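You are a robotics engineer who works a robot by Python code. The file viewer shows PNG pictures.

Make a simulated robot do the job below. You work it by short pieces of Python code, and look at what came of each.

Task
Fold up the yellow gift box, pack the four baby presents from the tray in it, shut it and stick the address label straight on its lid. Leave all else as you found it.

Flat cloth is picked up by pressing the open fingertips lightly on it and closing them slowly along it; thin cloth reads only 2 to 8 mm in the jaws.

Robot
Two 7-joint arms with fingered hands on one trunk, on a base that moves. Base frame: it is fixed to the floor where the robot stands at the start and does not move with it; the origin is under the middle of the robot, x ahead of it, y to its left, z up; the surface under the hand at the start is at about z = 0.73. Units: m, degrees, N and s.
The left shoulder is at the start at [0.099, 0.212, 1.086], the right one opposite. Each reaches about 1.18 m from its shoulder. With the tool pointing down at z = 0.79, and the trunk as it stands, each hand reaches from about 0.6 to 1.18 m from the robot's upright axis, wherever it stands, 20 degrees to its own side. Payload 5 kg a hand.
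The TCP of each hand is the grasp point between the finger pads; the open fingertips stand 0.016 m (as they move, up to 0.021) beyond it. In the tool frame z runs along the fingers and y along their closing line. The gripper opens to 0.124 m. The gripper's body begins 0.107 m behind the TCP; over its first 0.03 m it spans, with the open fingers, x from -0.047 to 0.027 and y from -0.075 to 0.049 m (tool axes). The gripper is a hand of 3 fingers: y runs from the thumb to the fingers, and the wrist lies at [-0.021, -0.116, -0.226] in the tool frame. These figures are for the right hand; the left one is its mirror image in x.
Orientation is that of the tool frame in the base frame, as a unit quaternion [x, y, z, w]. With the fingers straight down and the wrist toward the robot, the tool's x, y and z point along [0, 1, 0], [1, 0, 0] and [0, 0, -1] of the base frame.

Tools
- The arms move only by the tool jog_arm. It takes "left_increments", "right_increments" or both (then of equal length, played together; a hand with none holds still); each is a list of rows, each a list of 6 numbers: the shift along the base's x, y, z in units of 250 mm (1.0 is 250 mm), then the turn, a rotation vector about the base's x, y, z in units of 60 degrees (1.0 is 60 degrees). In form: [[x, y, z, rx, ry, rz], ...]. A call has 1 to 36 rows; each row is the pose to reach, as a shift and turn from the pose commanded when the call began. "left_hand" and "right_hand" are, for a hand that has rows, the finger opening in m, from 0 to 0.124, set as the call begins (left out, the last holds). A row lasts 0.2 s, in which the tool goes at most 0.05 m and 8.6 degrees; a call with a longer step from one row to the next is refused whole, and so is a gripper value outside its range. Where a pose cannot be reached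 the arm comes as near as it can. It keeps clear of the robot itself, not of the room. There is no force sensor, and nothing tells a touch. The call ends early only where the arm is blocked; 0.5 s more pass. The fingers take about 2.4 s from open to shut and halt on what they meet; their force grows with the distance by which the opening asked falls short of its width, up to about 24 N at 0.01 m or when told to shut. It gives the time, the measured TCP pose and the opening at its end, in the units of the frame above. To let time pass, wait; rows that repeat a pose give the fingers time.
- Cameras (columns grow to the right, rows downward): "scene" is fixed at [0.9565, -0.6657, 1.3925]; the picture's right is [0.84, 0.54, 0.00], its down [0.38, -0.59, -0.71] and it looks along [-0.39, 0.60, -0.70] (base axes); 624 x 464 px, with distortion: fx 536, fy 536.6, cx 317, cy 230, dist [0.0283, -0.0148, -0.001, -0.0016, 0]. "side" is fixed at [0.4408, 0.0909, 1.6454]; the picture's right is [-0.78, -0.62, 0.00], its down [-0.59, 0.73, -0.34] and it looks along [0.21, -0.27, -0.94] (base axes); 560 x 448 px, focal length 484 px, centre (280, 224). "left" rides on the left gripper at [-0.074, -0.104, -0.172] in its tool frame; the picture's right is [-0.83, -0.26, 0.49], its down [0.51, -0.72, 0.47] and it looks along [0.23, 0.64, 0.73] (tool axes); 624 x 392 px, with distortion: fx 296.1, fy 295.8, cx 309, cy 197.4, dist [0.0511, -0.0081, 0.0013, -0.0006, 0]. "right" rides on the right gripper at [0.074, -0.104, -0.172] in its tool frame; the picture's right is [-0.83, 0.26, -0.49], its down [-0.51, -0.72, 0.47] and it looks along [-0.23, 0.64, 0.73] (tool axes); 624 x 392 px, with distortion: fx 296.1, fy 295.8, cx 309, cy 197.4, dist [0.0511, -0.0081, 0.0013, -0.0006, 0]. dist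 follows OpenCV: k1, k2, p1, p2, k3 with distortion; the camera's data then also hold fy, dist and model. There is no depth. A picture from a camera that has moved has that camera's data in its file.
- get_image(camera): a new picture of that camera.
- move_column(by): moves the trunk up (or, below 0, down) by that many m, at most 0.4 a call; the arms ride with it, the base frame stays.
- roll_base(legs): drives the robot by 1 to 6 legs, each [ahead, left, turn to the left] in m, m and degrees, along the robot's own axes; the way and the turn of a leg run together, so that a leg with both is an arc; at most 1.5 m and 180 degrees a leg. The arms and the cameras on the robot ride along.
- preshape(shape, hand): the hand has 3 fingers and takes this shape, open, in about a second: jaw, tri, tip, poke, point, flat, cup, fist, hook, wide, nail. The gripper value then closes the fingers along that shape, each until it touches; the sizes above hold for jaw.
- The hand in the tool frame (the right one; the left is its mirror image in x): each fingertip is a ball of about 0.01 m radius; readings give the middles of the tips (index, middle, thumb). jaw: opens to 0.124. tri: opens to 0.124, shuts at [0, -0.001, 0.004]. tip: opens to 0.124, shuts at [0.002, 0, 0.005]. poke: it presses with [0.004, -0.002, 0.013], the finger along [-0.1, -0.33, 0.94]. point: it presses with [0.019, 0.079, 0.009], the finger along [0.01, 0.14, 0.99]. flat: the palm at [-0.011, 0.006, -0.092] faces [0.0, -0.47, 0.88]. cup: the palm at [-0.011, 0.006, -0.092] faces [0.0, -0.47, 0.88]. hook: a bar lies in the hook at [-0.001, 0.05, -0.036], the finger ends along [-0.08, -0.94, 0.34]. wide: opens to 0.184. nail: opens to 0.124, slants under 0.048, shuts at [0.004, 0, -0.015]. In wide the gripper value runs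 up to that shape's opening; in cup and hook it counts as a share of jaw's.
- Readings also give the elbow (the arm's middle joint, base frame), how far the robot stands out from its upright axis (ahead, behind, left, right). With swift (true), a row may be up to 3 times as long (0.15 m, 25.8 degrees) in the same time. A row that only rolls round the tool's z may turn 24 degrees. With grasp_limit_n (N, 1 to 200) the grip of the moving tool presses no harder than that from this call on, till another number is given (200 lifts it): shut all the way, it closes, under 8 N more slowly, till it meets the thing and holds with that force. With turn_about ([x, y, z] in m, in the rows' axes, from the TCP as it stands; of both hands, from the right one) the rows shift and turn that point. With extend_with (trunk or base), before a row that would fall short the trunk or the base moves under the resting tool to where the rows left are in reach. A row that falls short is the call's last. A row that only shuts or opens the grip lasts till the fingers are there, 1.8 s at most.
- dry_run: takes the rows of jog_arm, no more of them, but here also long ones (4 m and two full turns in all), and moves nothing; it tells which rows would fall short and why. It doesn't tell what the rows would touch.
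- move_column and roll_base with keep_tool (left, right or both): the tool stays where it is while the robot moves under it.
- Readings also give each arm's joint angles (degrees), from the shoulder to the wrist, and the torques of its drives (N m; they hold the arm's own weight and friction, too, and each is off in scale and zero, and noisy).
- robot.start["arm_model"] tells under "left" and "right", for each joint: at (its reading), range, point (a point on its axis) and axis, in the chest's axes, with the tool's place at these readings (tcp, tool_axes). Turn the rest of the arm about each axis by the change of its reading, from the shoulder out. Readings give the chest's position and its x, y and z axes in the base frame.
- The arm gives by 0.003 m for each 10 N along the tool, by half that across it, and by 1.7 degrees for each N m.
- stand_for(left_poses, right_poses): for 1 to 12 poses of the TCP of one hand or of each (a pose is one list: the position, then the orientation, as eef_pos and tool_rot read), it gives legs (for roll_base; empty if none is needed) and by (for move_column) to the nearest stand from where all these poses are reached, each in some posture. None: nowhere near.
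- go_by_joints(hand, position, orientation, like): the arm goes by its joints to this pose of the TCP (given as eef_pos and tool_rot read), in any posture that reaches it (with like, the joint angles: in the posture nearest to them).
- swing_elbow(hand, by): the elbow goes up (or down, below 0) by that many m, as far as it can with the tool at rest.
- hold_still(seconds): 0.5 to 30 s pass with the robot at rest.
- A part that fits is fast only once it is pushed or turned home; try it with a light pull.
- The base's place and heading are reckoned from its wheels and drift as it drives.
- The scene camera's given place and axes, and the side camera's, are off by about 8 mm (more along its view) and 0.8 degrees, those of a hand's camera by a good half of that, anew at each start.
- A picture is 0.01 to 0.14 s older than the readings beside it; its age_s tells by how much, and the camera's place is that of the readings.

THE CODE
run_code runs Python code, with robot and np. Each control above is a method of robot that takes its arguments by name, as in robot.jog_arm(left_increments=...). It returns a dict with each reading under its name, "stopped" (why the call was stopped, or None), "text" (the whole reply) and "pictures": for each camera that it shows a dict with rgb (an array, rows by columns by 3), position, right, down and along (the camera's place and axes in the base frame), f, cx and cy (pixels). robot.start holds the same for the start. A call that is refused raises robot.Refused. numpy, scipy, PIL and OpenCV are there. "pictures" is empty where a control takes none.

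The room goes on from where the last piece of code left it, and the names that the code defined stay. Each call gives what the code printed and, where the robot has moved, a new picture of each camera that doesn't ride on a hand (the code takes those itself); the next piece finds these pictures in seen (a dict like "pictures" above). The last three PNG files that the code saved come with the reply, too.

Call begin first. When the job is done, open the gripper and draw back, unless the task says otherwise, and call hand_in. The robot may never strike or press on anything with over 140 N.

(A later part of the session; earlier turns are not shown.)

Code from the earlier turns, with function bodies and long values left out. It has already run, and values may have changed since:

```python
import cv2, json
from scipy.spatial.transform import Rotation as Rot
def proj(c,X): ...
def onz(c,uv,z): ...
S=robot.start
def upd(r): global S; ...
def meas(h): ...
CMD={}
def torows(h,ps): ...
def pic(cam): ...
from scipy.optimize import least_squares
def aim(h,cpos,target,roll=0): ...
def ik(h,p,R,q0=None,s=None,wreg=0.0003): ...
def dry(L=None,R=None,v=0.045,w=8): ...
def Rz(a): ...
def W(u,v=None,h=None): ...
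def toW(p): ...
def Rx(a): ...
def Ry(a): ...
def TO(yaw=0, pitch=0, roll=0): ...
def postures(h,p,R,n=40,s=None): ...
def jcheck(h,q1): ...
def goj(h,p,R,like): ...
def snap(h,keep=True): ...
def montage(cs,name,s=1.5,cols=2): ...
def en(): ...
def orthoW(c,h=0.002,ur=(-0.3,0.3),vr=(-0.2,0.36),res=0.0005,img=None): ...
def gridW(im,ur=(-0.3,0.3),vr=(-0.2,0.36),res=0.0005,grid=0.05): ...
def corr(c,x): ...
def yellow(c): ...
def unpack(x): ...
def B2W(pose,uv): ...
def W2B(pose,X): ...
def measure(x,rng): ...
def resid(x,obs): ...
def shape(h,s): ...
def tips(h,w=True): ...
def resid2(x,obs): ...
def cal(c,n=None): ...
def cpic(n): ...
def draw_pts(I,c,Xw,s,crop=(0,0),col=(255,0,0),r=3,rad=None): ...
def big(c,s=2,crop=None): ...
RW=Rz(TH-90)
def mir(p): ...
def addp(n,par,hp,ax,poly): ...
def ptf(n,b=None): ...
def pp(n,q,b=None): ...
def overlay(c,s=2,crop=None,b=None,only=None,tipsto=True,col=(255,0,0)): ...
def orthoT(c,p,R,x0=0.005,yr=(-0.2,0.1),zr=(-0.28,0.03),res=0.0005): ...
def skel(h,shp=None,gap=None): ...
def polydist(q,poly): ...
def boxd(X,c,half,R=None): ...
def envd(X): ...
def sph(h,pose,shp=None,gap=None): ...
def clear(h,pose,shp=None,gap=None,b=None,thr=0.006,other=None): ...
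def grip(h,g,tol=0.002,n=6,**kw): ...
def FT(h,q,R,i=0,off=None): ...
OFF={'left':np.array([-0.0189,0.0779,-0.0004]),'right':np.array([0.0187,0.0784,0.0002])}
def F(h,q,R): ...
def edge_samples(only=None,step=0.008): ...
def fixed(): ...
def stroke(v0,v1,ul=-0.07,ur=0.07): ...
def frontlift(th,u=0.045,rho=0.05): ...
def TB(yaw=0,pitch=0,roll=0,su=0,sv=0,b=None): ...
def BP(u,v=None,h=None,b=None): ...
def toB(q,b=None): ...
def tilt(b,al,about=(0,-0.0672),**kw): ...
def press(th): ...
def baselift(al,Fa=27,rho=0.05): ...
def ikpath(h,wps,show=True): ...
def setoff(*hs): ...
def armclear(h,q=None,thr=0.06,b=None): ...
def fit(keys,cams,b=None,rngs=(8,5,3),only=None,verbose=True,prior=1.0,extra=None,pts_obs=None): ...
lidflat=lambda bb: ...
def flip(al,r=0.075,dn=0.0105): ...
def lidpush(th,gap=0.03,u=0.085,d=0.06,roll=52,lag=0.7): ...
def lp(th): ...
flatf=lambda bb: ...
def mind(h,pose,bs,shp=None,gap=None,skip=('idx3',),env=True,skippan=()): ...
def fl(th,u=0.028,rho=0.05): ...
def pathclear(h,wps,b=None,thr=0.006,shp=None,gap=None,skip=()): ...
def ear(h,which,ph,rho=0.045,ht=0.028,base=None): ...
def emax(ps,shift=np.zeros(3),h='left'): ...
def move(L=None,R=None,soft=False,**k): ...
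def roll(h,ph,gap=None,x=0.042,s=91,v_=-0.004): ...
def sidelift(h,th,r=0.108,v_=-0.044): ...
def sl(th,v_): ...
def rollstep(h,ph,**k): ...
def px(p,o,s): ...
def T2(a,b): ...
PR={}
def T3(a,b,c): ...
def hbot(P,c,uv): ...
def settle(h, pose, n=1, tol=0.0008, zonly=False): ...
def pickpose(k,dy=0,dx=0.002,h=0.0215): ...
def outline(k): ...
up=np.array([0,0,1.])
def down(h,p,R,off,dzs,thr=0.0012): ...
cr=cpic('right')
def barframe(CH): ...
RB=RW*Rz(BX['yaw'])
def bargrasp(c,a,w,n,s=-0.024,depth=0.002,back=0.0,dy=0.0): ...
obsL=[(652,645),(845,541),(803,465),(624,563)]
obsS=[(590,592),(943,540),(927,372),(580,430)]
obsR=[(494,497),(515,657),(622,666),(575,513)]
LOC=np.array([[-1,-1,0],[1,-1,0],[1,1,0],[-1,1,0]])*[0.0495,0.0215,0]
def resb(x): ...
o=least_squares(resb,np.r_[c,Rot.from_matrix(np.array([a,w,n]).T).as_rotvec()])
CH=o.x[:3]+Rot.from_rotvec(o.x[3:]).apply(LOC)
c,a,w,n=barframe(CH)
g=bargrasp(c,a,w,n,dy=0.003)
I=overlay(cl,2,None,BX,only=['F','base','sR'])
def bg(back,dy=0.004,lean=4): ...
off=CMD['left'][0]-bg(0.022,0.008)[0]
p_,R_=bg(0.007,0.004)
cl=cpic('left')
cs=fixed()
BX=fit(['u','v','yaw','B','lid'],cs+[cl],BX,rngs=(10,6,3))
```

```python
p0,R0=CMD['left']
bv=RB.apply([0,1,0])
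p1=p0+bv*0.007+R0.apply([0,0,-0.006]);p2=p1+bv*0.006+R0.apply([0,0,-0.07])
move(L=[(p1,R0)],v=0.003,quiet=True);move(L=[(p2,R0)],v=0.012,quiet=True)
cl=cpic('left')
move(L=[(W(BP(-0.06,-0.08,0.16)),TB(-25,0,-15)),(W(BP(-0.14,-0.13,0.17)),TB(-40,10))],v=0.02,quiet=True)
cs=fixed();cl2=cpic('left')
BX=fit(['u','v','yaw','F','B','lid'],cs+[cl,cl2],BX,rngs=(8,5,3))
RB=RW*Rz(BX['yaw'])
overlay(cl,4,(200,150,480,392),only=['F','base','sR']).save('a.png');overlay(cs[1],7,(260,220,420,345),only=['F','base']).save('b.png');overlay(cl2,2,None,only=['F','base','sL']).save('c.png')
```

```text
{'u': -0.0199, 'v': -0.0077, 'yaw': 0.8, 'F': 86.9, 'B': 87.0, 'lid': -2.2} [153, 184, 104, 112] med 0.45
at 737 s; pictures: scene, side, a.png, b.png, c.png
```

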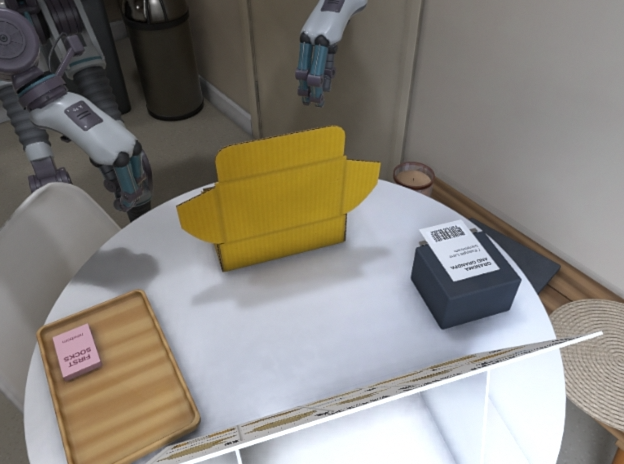

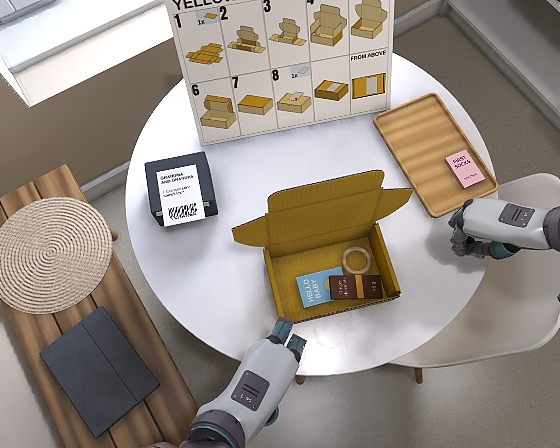

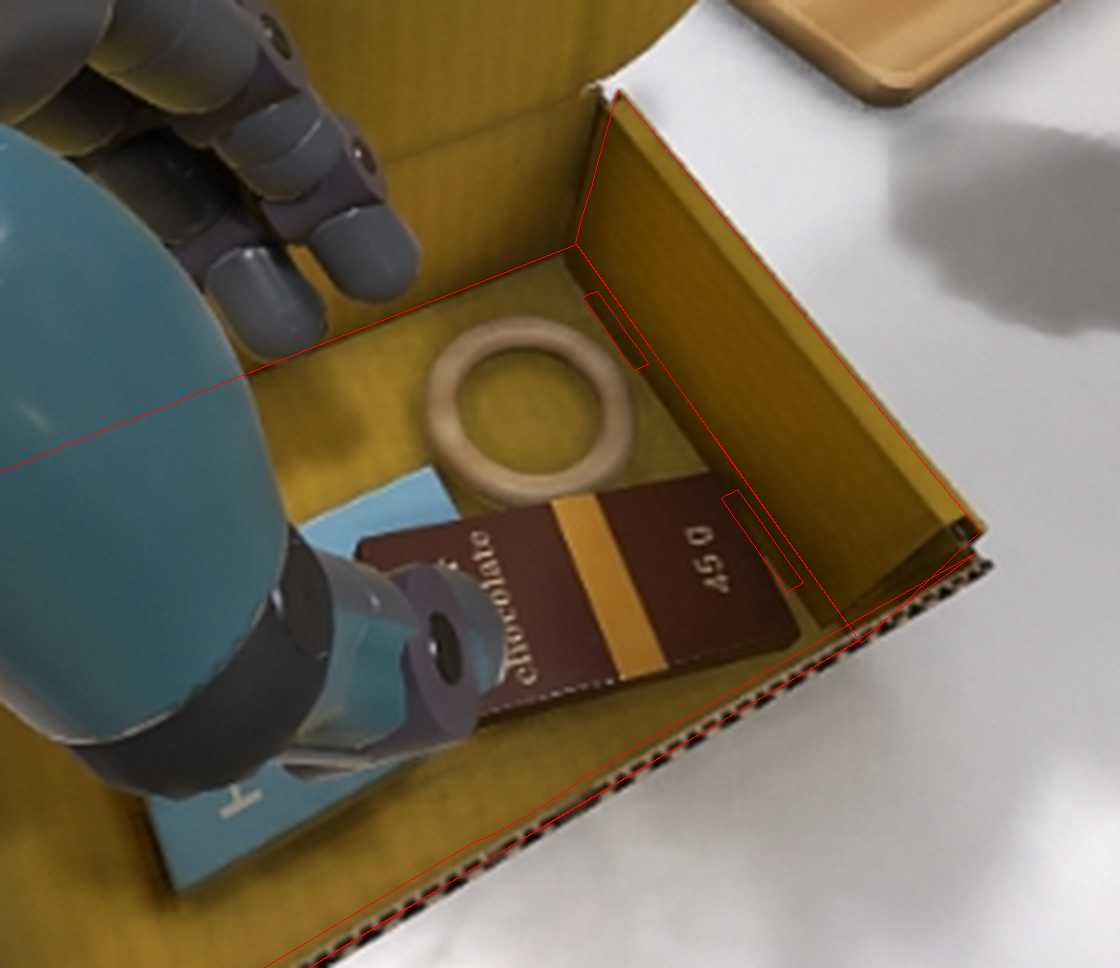

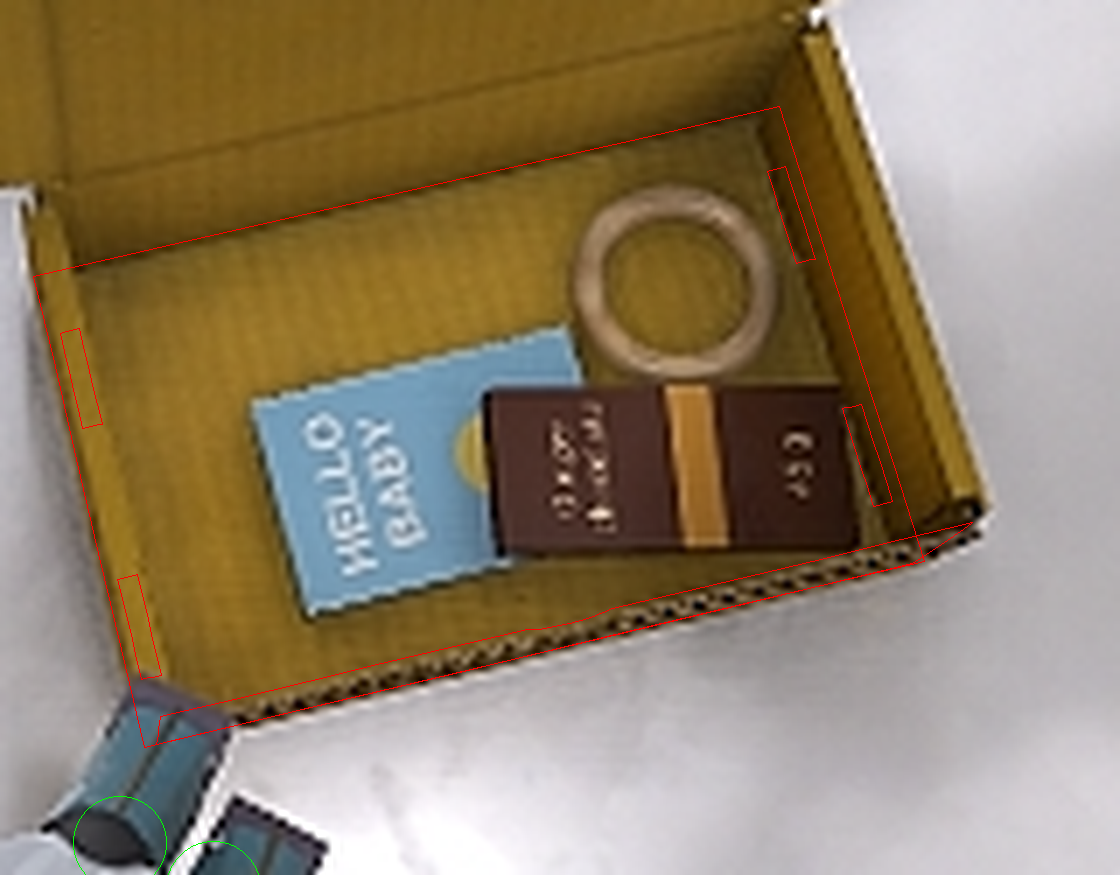

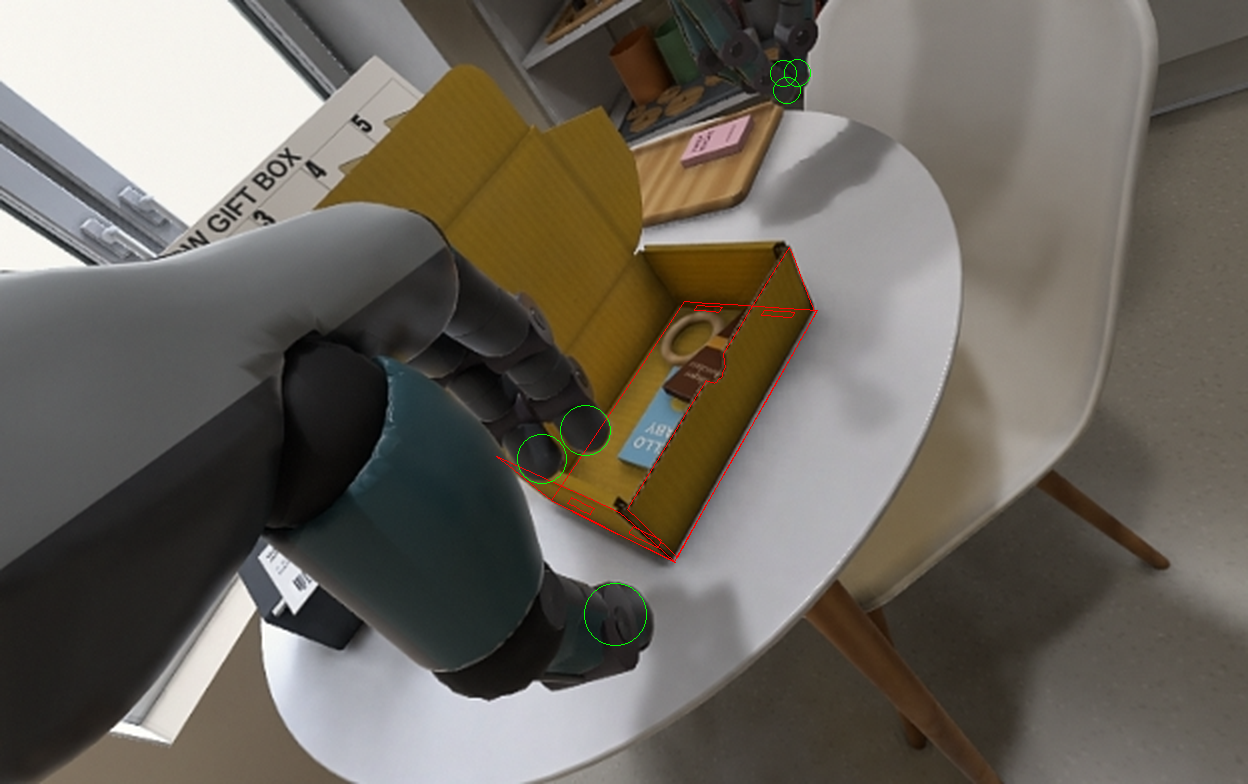

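```python
def corners(c,pts,o,s,hs): return np.array([toB(toW(onz(c,px(p,o,s),0.73+h_)).ravel()) for p,h_ in zip(pts,hs)])
print(corners(cs[1],[(503,553),(862,546),(838,384),(485,390)],(260,220),7,[0.024,0.0115,0.0115,0.024]).round(4))
print(corners(cs[1],[(250,402),(565,326),(308,615)],(260,220),7,[0.0115]*3).round(4),corners(cs[1],[(675,283)],(260,220),7,[0.007]).round(4))
shape('left','point');upd(robot.hold_still(seconds=1));setoff('left');print(OFF['left'] if isinstance(OFF,dict) else OFF)
for yw,pt_ in((-85,10),(-80,10),(-90,10),(-85,15)):
    for q in((0.065,-0.03,0.026),(0.02,-0.02,0.03)):
        print(yw,pt_,q,clear('left',F('left',BP(*q),TB(yw,pt_)),thr=0.02))
```

```text
[[-0.0053 -0.0427  0.024 ]
 [ 0.0911 -0.0609  0.0115]
 [ 0.0983 -0.0165  0.0115]
 [ 0.0018  0.0013  0.024 ]]
[[-0.0596  0.0157  0.0115]
 [ 0.03    0.0166  0.0115]
 [-0.0586 -0.0446  0.0115]] [[0.064  0.0225 0.007 ]]
point 0.0 [[-0.0189, 0.0825, -0.003], [0.0138, -0.01, -0.0622], [-0.024, 0.0407, -0.0329]] None
[-0.0195  0.0785 -0.0001]
-85 10 (0.065, -0.03, 0.026) {'table': ('idx3', 17.1), 'base': ('idx3', 14.4), 'F': ('thb1', 19.8)}
-85 10 (0.02, -0.02, 0.03) {'base': ('idx3', 18.4), 'eFL': ('thb1', 8.8), 'sL': ('thb1', 8.1), 'tL': ('thb1', 2.9), 'iL': ('thb1', 2.9)}
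-80 10 (0.065, -0.03, 0.026) {'table': ('idx3', 17.1), 'base': ('idx3', 14.4), 'F': ('thb1', 10.9)}
-80 10 (0.02, -0.02, 0.03) {'base': ('idx3', 18.4), 'eFL': ('thb1', 7.8), 'sL': ('thb1', 8.6), 'tL': ('thb1', 3.6), 'iL': ('thb1', 3.6)}
-90 10 (0.065, -0.03, 0.026) {'table': ('idx3', 17.1), 'base': ('idx3', 14.4), 'wL': ('wrist', 12.6)}
-90 10 (0.02, -0.02, 0.03) {'base': ('idx3', 18.4), 'eFL': ('thb1', 11.3), 'sL': ('thb1', 8.2), 'tL': ('thb1', 3.0), 'iL': ('thb1', 3.0)}
-85 15 (0.065, -0.03, 0.026) {'table': ('idx3', 17.3), 'base': ('idx3', 14.6), 'F': ('thb1', 18.5)}
-85 15 (0.02, -0.02, 0.03) {'base': ('idx3', 18.6), 'eBL': ('mid3', 15.4), 'eFL': ('thb1', -0.1), 'sL': ('thb1', -1.4), 'tL': ('thb1', -6.6), 'iL': ('thb1', -6.6)}
at 739 s; pictures: scene, side
```

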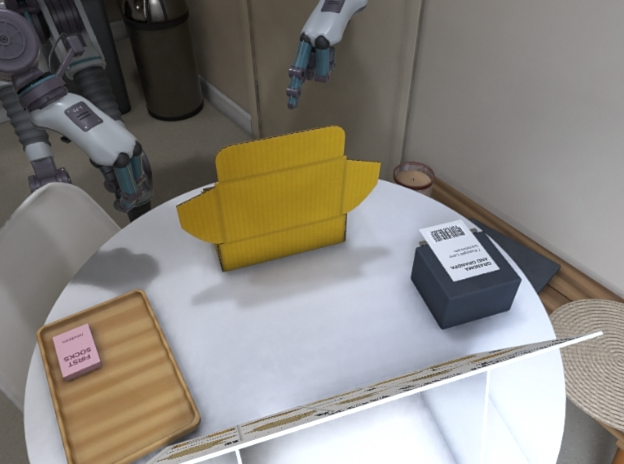

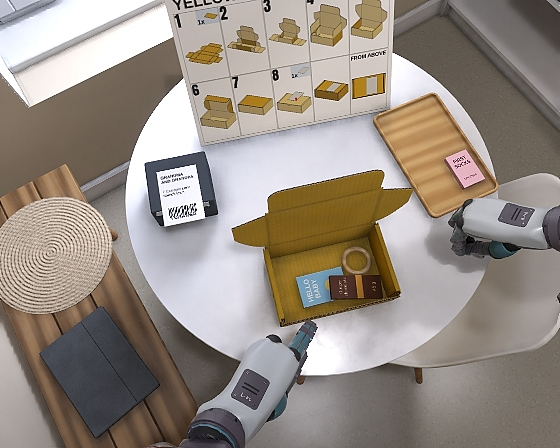

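```python
Rf=TB(-85,10)
def FL(u,v,h): return F('left',BP(u,v,h),Rf)
wp=[F('left',BP(-0.02,-0.06,0.14),TB(-60,10)),FL(0.07,-0.034,0.11),FL(0.072,-0.034,0.034)]
print(pathclear('left',wp,thr=0.015));ikpath('left',wp)
move(L=wp[:2],v=0.02,w=5,quiet=True);move(L=wp[2:],v=0.01,quiet=True);settle('left',wp[2]);off=CMD['left'][0]-wp[2][0]
setoff('left')
for h_ in(0.027,0.025,0.0235,0.022,0.0205,0.019):
    p_,R_=FL(0.072,-0.034,h_);move(L=[(p_+off,R_)],v=0.003,hold=1,quiet=True);t=toB(tips('left')[0]);print(h_,t.round(4))
    if t[2]-h_>0.0018: break
hh=h_
p_,R_=FL(0.060,-0.030,hh+0.001);move(L=[(p_+off,R_)],v=0.002,hold=1,quiet=True);print(toB(tips('left')[0]).round(4))
cl=cpic('left');cs=fixed()
overlay(cl,2,None,only=['F','base','sR']).save('a.png');overlay(cs[1],7,(260,220,420,345),only=['F','base']).save('b.png')
```

```text
{}
   [ 61.  53. -26.  91.  98. -73. -56.] 0.0 0.0 [-0.26 -0.59  0.26] {}
   [ 74.  38. -36.  75.  97. -89. -75.] 0.0 0.0 [-0.19 -0.46  0.24] {}
   [ 71.  36. -37.  70.  96. -86. -81.] 0.0 0.0 [-0.18 -0.47  0.22] {}
left at [-0.0252 -0.0288  0.0194] target [-0.0263 -0.0291  0.0203]
0.027 [ 0.0747 -0.035   0.0262]
0.025 [ 0.0736 -0.0352  0.0253]
0.0235 [ 0.074  -0.0352  0.0231]
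0.022 [ 0.0728 -0.0354  0.0242]
[ 0.0626 -0.0323  0.0243]
at 749 s; pictures: scene, side, a.png, b.png
```

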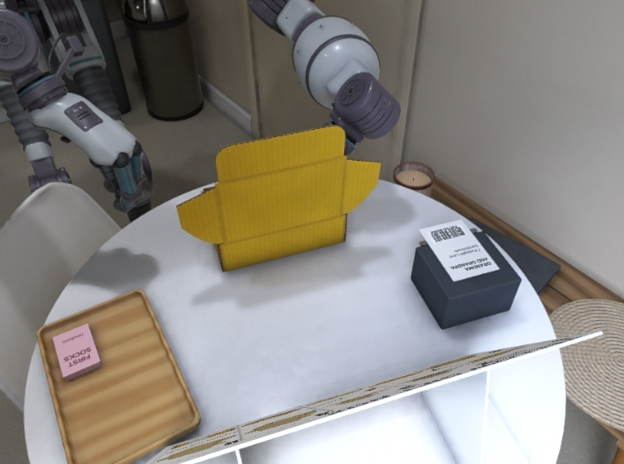

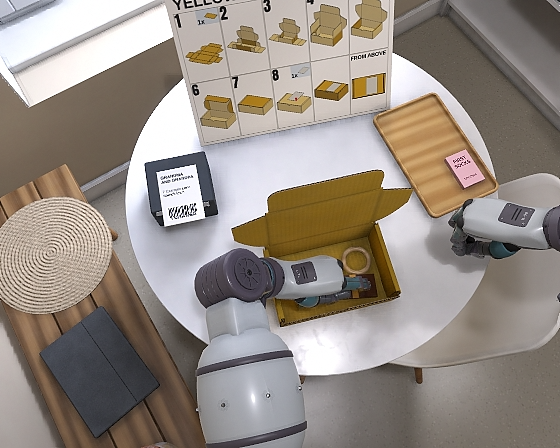

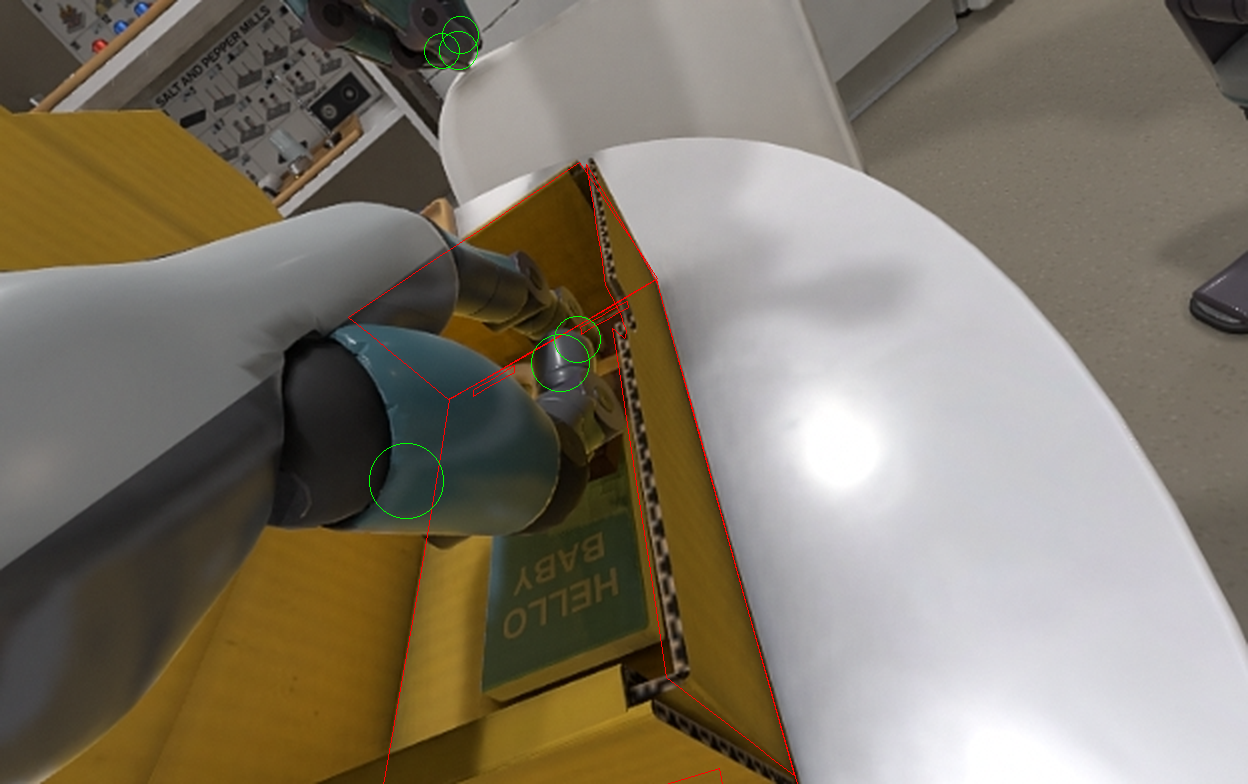

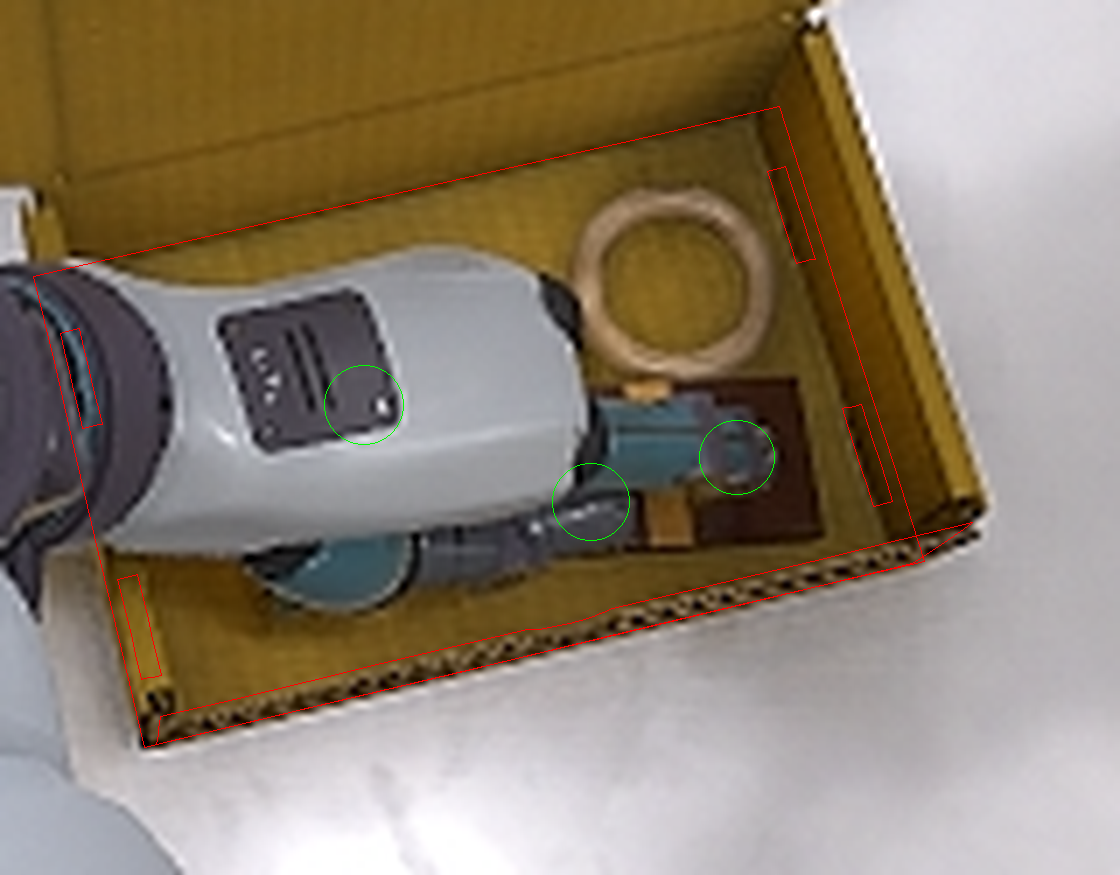

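```python
hc=hh+0.001
for u_,v_ in((0.052,-0.025),(0.043,-0.020),(0.034,-0.015)):
    p_,R_=FL(u_,v_,hc+0.0005);move(L=[(p_+off,R_)],v=0.002,hold=1,quiet=True);t=toB(tips('left')[0]);print(t.round(4),round(hc,4));hc=t[2]-0.0015
cs=fixed();overlay(cs[1],7,(260,220,420,345),only=['F','base']).save('a.png')
p_,R_=FL(0.036,-0.015,0.05);move(L=[(p_+off,R_)],v=0.005,quiet=True)
move(L=[FL(0.04,-0.025,0.12),F('left',BP(-0.08,-0.12,0.17),TB(-50,10))],v=0.02,quiet=True)
cs=fixed();cl=cpic('left');BX=fit(['u','v','yaw','F','B','lid'],cs+[cl],BX,rngs=(8,5,3))
overlay(cs[1],7,(260,220,420,345),only=['F','base']).save('b.png');big(cl,2).save('c.png')
```

```text
[ 0.0523 -0.024   0.0249] 0.023
[ 0.0462 -0.0215  0.0237] 0.0234
[ 0.0364 -0.0162  0.0249] 0.0222
{'u': -0.0288, 'v': -0.0037, 'yaw': 0.5, 'F': 87.0, 'B': 87.8, 'lid': -2.9} [154, 194, 160] med 0.6
at 759 s; pictures: scene, side, a.png, b.png, c.png
```

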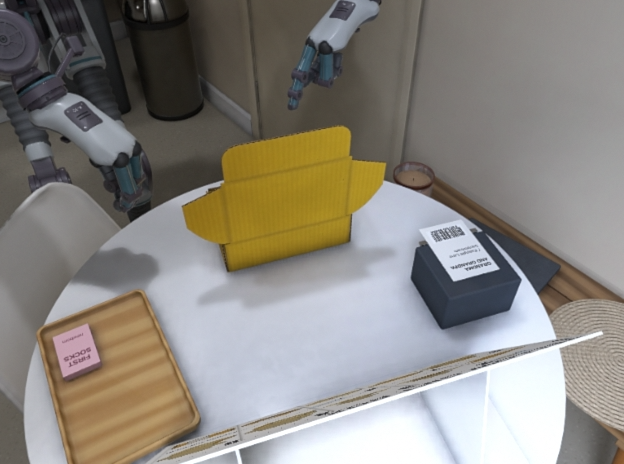

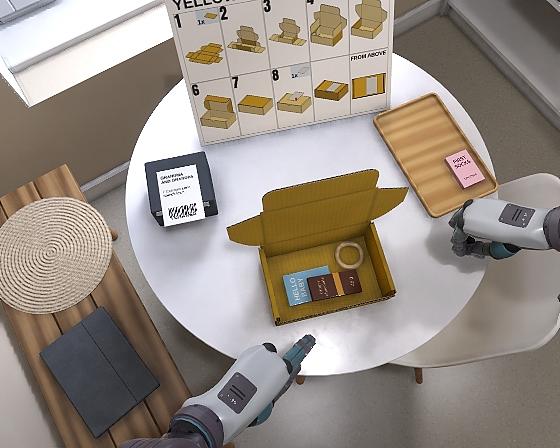

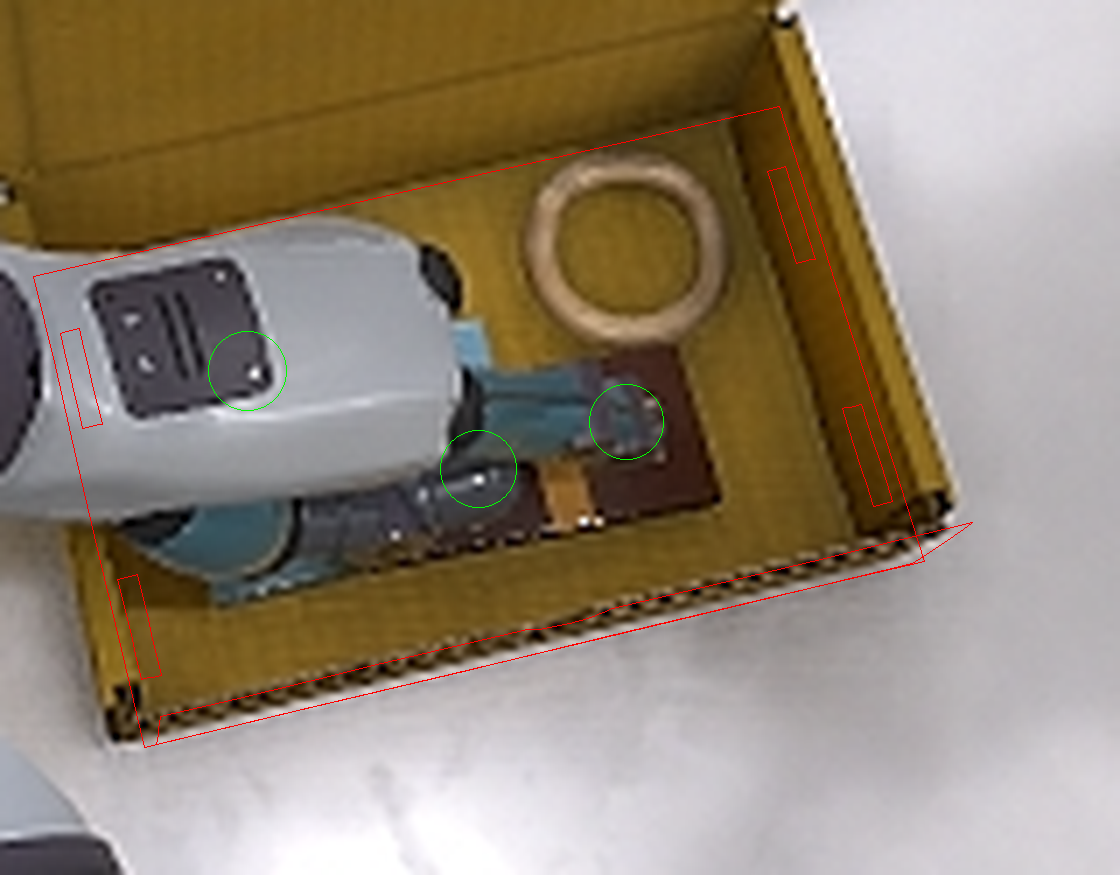

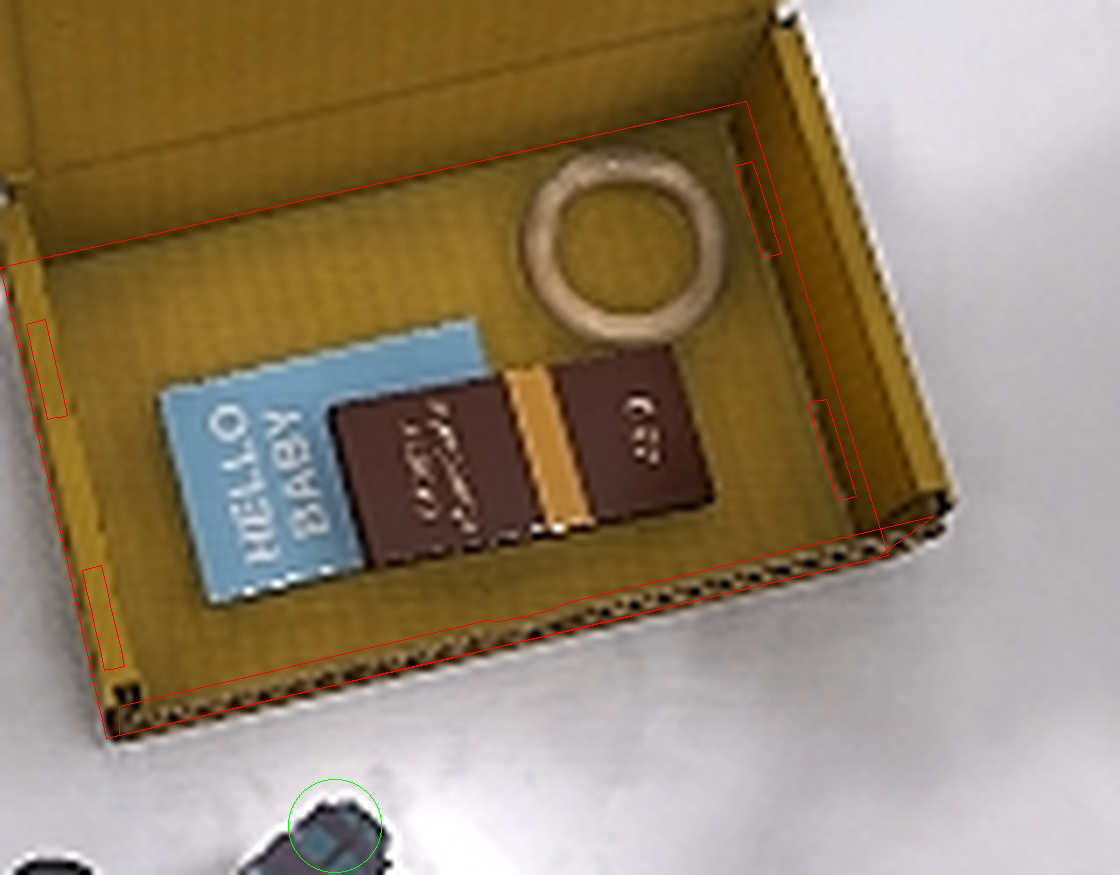

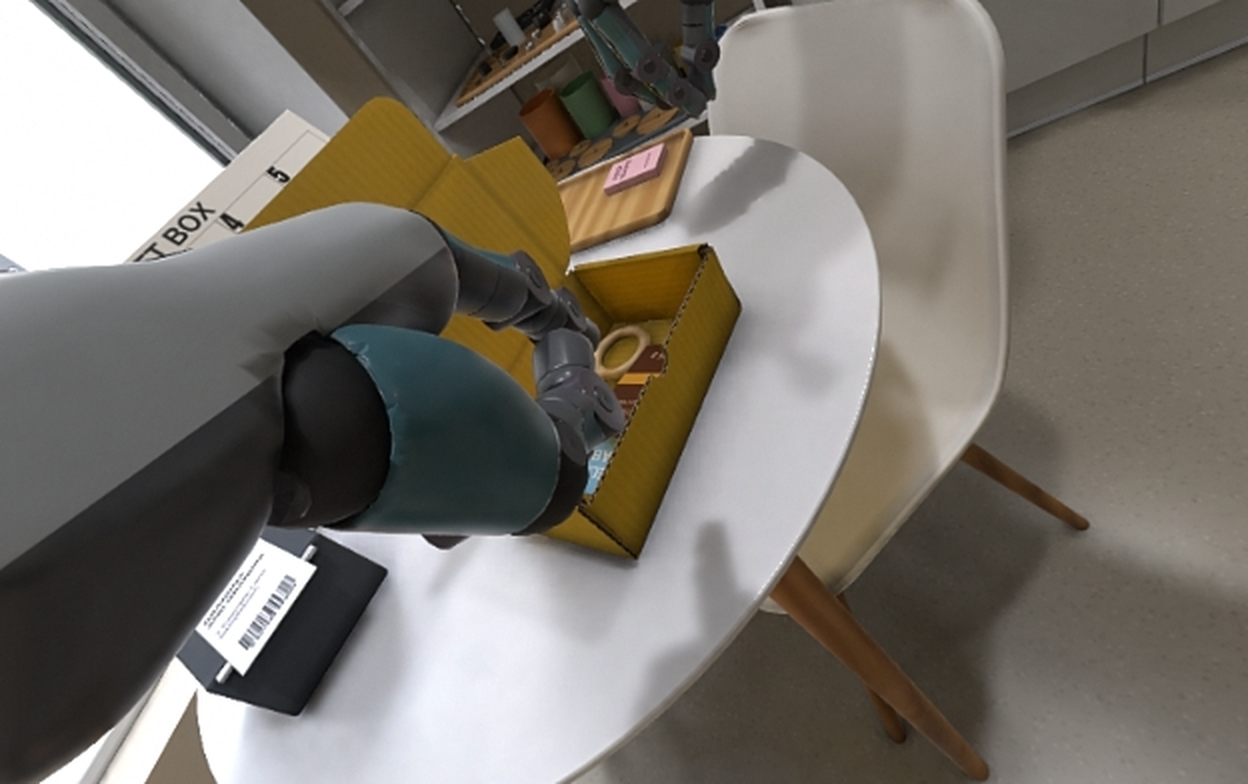

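```python
RB=RW*Rz(BX['yaw'])
def maskrect(c,h_,test):
    ur=(0.26,0.38);vr=(0.09,0.23);res=0.0004
    im=orthoW(c,h=h_,ur=ur,vr=vr,res=res).astype(int);m=test(im).astype(np.uint8)
    m=cv2.morphologyEx(m,cv2.MORPH_CLOSE,np.ones((15,15),np.uint8));m=cv2.morphologyEx(m,cv2.MORPH_OPEN,np.ones((7,7),np.uint8))
    ct=max(cv2.findContours(m,cv2.RETR_EXTERNAL,cv2.CHAIN_APPROX_NONE)[0],key=cv2.contourArea);(x,y),(a_,b_),an=cv2.minAreaRect(ct)
    return (ur[0]+x*res,vr[1]-y*res),(a_*res,b_*res),an
for c_ in cs: print(maskrect(c_,0.017,lambda im:(im[...,0]>170)&(im[...,2]>150)&(im[...,0]-im[...,1]>20)))
```

```text
((0.31429814453125, 0.15495716552734376), (0.074629052734375, 0.049033413696289066), 78.21524810791016)
((0.3143482360839844, 0.1555383544921875), (0.07560440063476563, 0.04992337341308594), 78.0706787109375)
at 759 s; pictures: none, as the robot has not moved
```

```python
PR['socks']['c'][:2]=[0.3143,0.1553];PR['socks']['yaw']=11.9
pg,Rg=pickpose('socks',dy=0.003,dx=0.0)
wp=[(W(0.27,0.10,0.12),Rg),(pg+up*0.08,Rg),(pg+up*0.02,Rg)]
print(pathclear('right',wp+[(pg,Rg)],gap=0.088,thr=0.03));ikpath('right',wp)
move(R=wp[:2],rg=0.088,v=0.02,quiet=True);grip('right',0.088);move(R=wp[2:],v=0.01,quiet=True);settle('right',wp[2]);off=CMD['right'][0]-wp[2][0]
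cr=cpic('right');cs=fixed()
I=big(cr,2);draw_pts(I,cr,outline('socks'),2,np.zeros(2),col=(255,0,0),rad=0.002);I.save('a.png')
big(cs[1],6,(400,110,540,230)).save('c.png')
```

```text
{'chair': ('thb3', 28.3, 0.81), 'tray': ('thb3', -11.0, 0.97), 'table': ('mid3', 6.5, 0.97)}
   [ 123.   33. -115.   97.   51.  -56.   82.] 0.0 0.0 [ 0.7  -0.15  0.51] {}
   [ 122.   34. -116.   89.   54.  -49.   75.] 0.0 0.0 [ 0.71 -0.16  0.5 ] {}
   [ 117.   33. -117.   85.   50.  -46.   77.] 0.0 0.0 [ 0.7  -0.15  0.47] {}
right gap 0.0883 [[0.0085, 0.054, 0.0049], [-0.0166, 0.0534, 0.0053], [0.0008, -0.0547, 0.0045]]
right at [0.3116 0.1565 0.0403] target [0.3137 0.1582 0.0415]
at 765 s; pictures: scene, side, a.png, c.png
```

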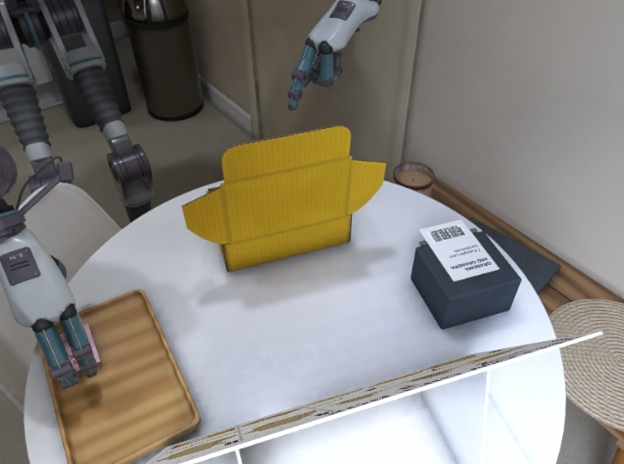

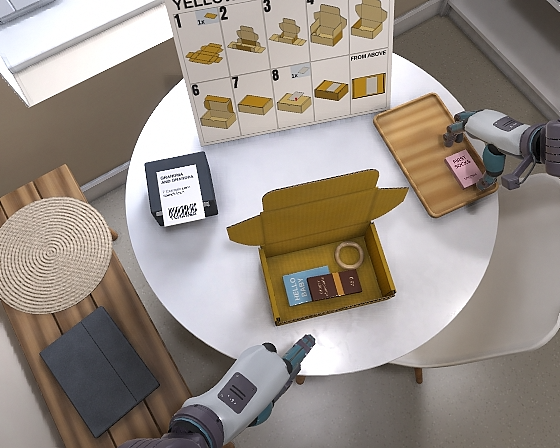

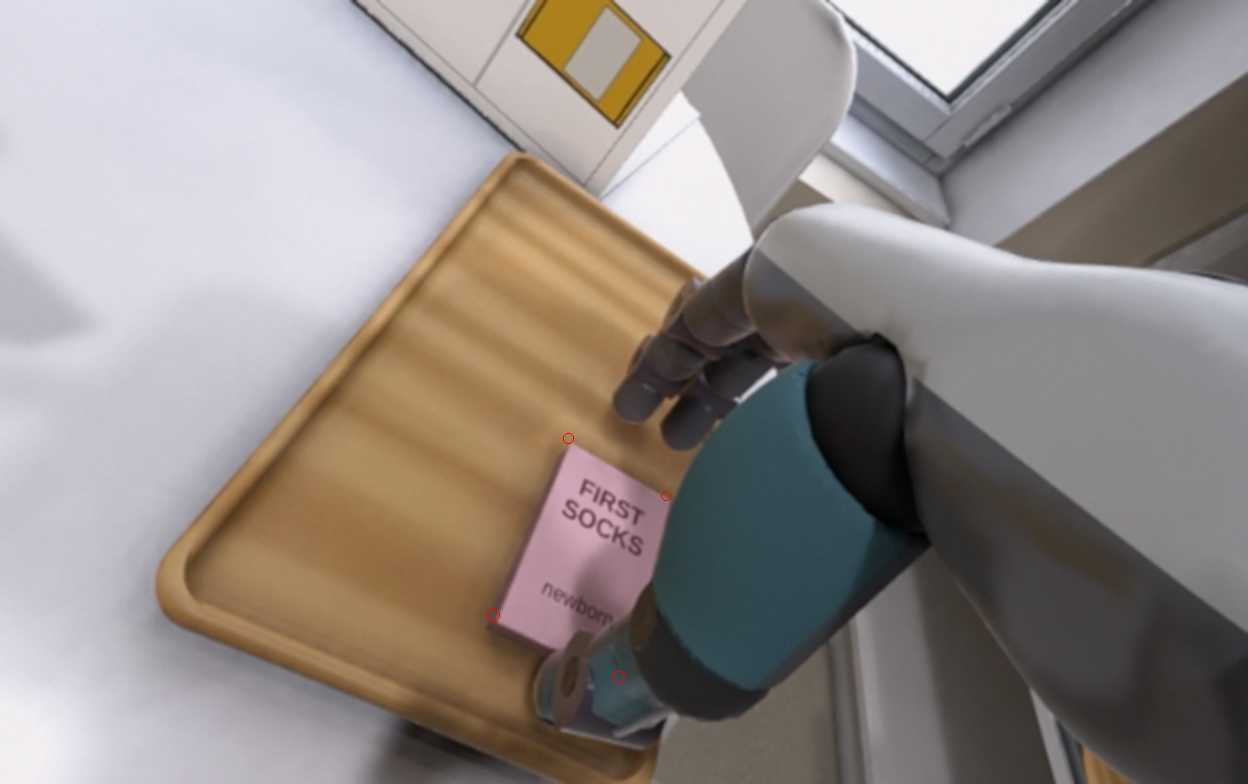

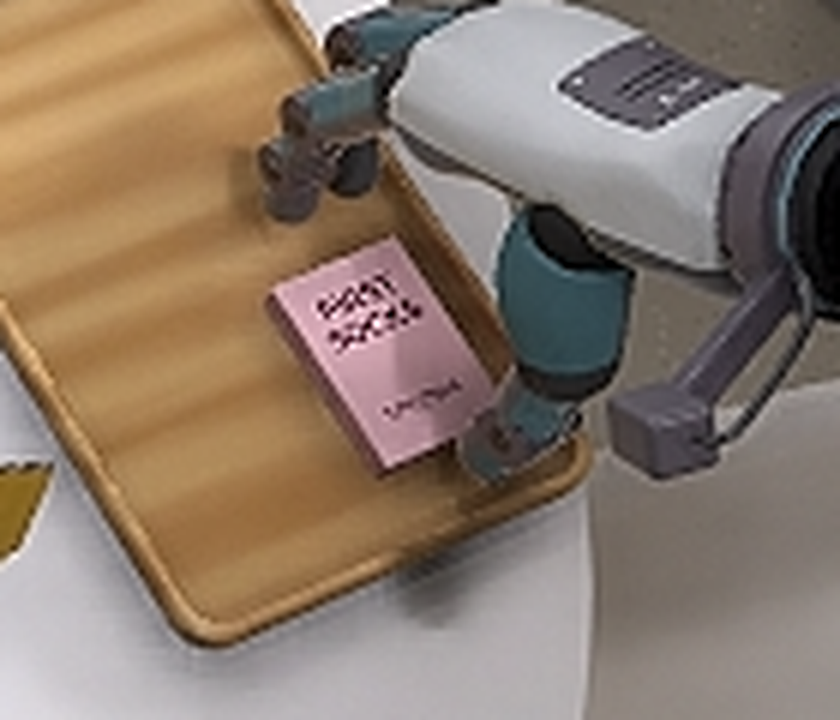

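```python
pg,Rg=pickpose('socks',dy=0.0055,dx=-0.001)
off=off*0.5
move(R=[(pg+off+up*0.016,Rg)],v=0.004,quiet=True,hold=1);print(toW(meas('right')[0]),toW(pg))
down('right',pg,Rg,off,(0.010,0.006,0.003,0.001,-0.001,-0.0025),thr=0.0022)
print(S['right_fingertips'])
cr=cpic('right');big(cr,2).save('a.png')
```

```text
[0.3136 0.1596 0.0374] [0.3141 0.1609 0.0215]
0.01 [0.3146 0.1595 0.0318] 0.3
0.006 [0.3133 0.1607 0.0274] -0.1
0.003 [0.3146 0.1597 0.0239] -0.6
0.001 [0.314  0.1594 0.0225] 0.0
-0.001 [0.313  0.1602 0.0213] 0.8
-0.0025 [0.3132 0.1601 0.0211] 2.1
[[0.0085, 0.054, 0.0049], [-0.0166, 0.054, 0.0052], [0.0008, -0.0547, 0.0045]]
at 769 s; pictures: scene, side, a.png
```

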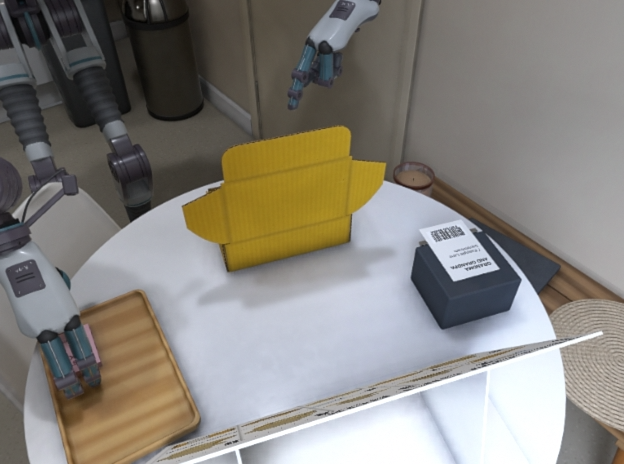

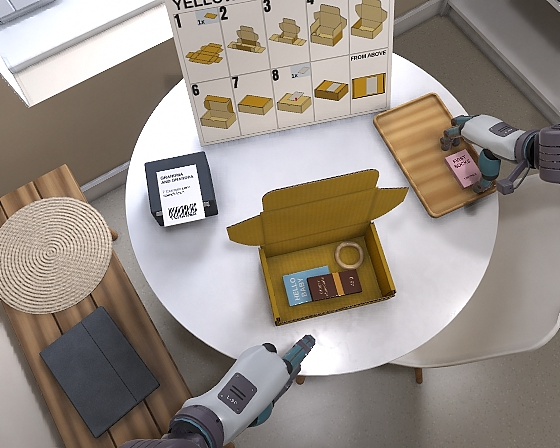

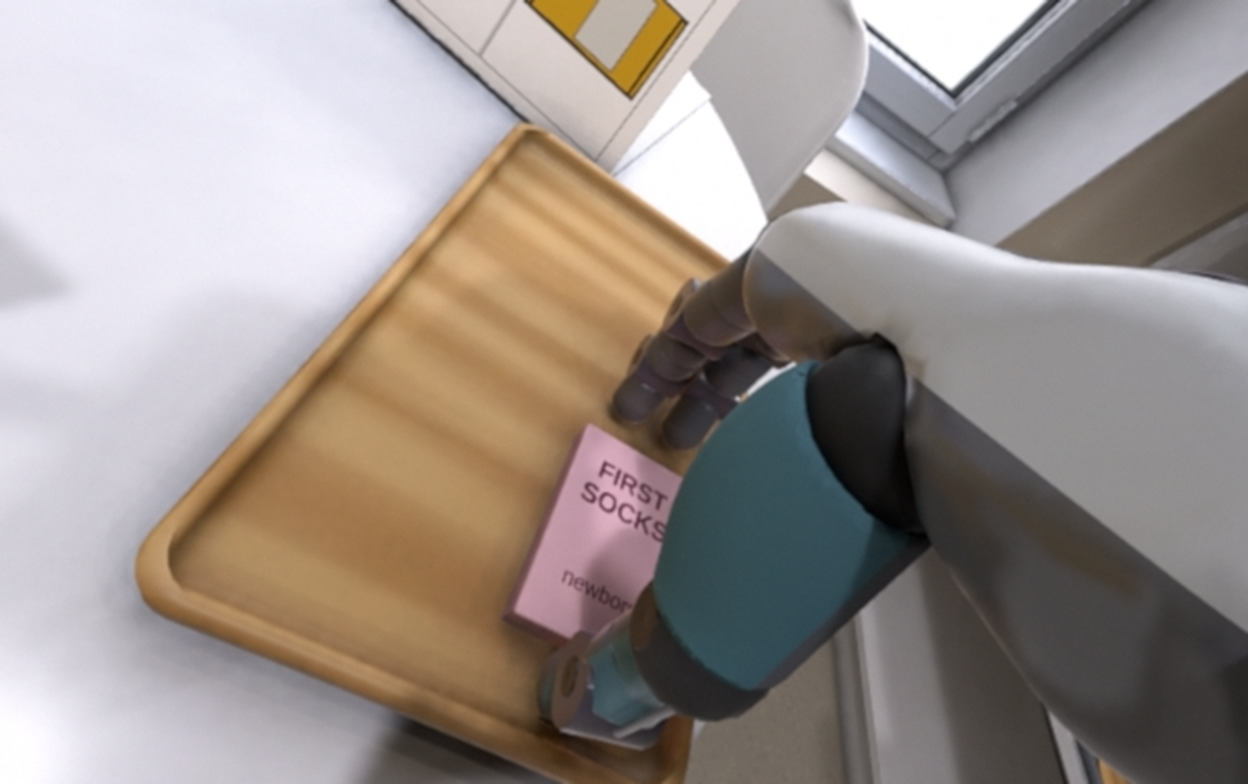

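```python
move(R=[(pg+off+up*(-0.001),Rg)],v=0.003,quiet=True)
grip('right',0.0,grasp_limit_n=6)
move(R=[(CMD['right'][0]+up*0.02,Rg)],v=0.005,quiet=True);print(S['right_finger_gap'],S['right_fingertips'])
Rp=TB(90,0,-1)
pl=W(BP(-0.008,-0.014,0.0195+0.0175))
wp=[(W(0.25,0.12,0.06),Rg),(W(0.21,0.0,0.07),TO(40,0)),(W(BP(0.20,-0.03,0.10)),TB(60,0,-1)),(W(BP(0.10,-0.03,0.105)),TB(75,0,-2)),(pl+up*0.068,Rp),(pl,Rp)]
pc=pathclear('right',wp,gap=0.085,thr=0.015,skip=('tray',));print(pc)
for w_ in wp[:5]:
    if S['right_finger_gap']<0.069: print('slip');break
    move(R=[w_],v=0.02,w=4,quiet=True);print(S['right_finger_gap'])
settle('right',wp[4]);off=CMD['right'][0]-wp[4][0]
cr=cpic('right');big(cr,2).save('a.png')
```

```text
right gap 0.0695 [[0.009, 0.0437, 0.0049], [-0.0156, 0.0435, 0.0054], [-0.0001, -0.0475, 0.0017]]
0.0695 [[0.009, 0.0437, 0.0049], [-0.0165, 0.0452, 0.0047], [-0.0001, -0.0475, 0.0017]]
{}
0.0695
0.0698
0.0698
0.0698
0.0699
right at [-0.037  -0.0172  0.1032] target [-0.0367 -0.0178  0.105 ]
at 782 s; pictures: scene, side, a.png
```

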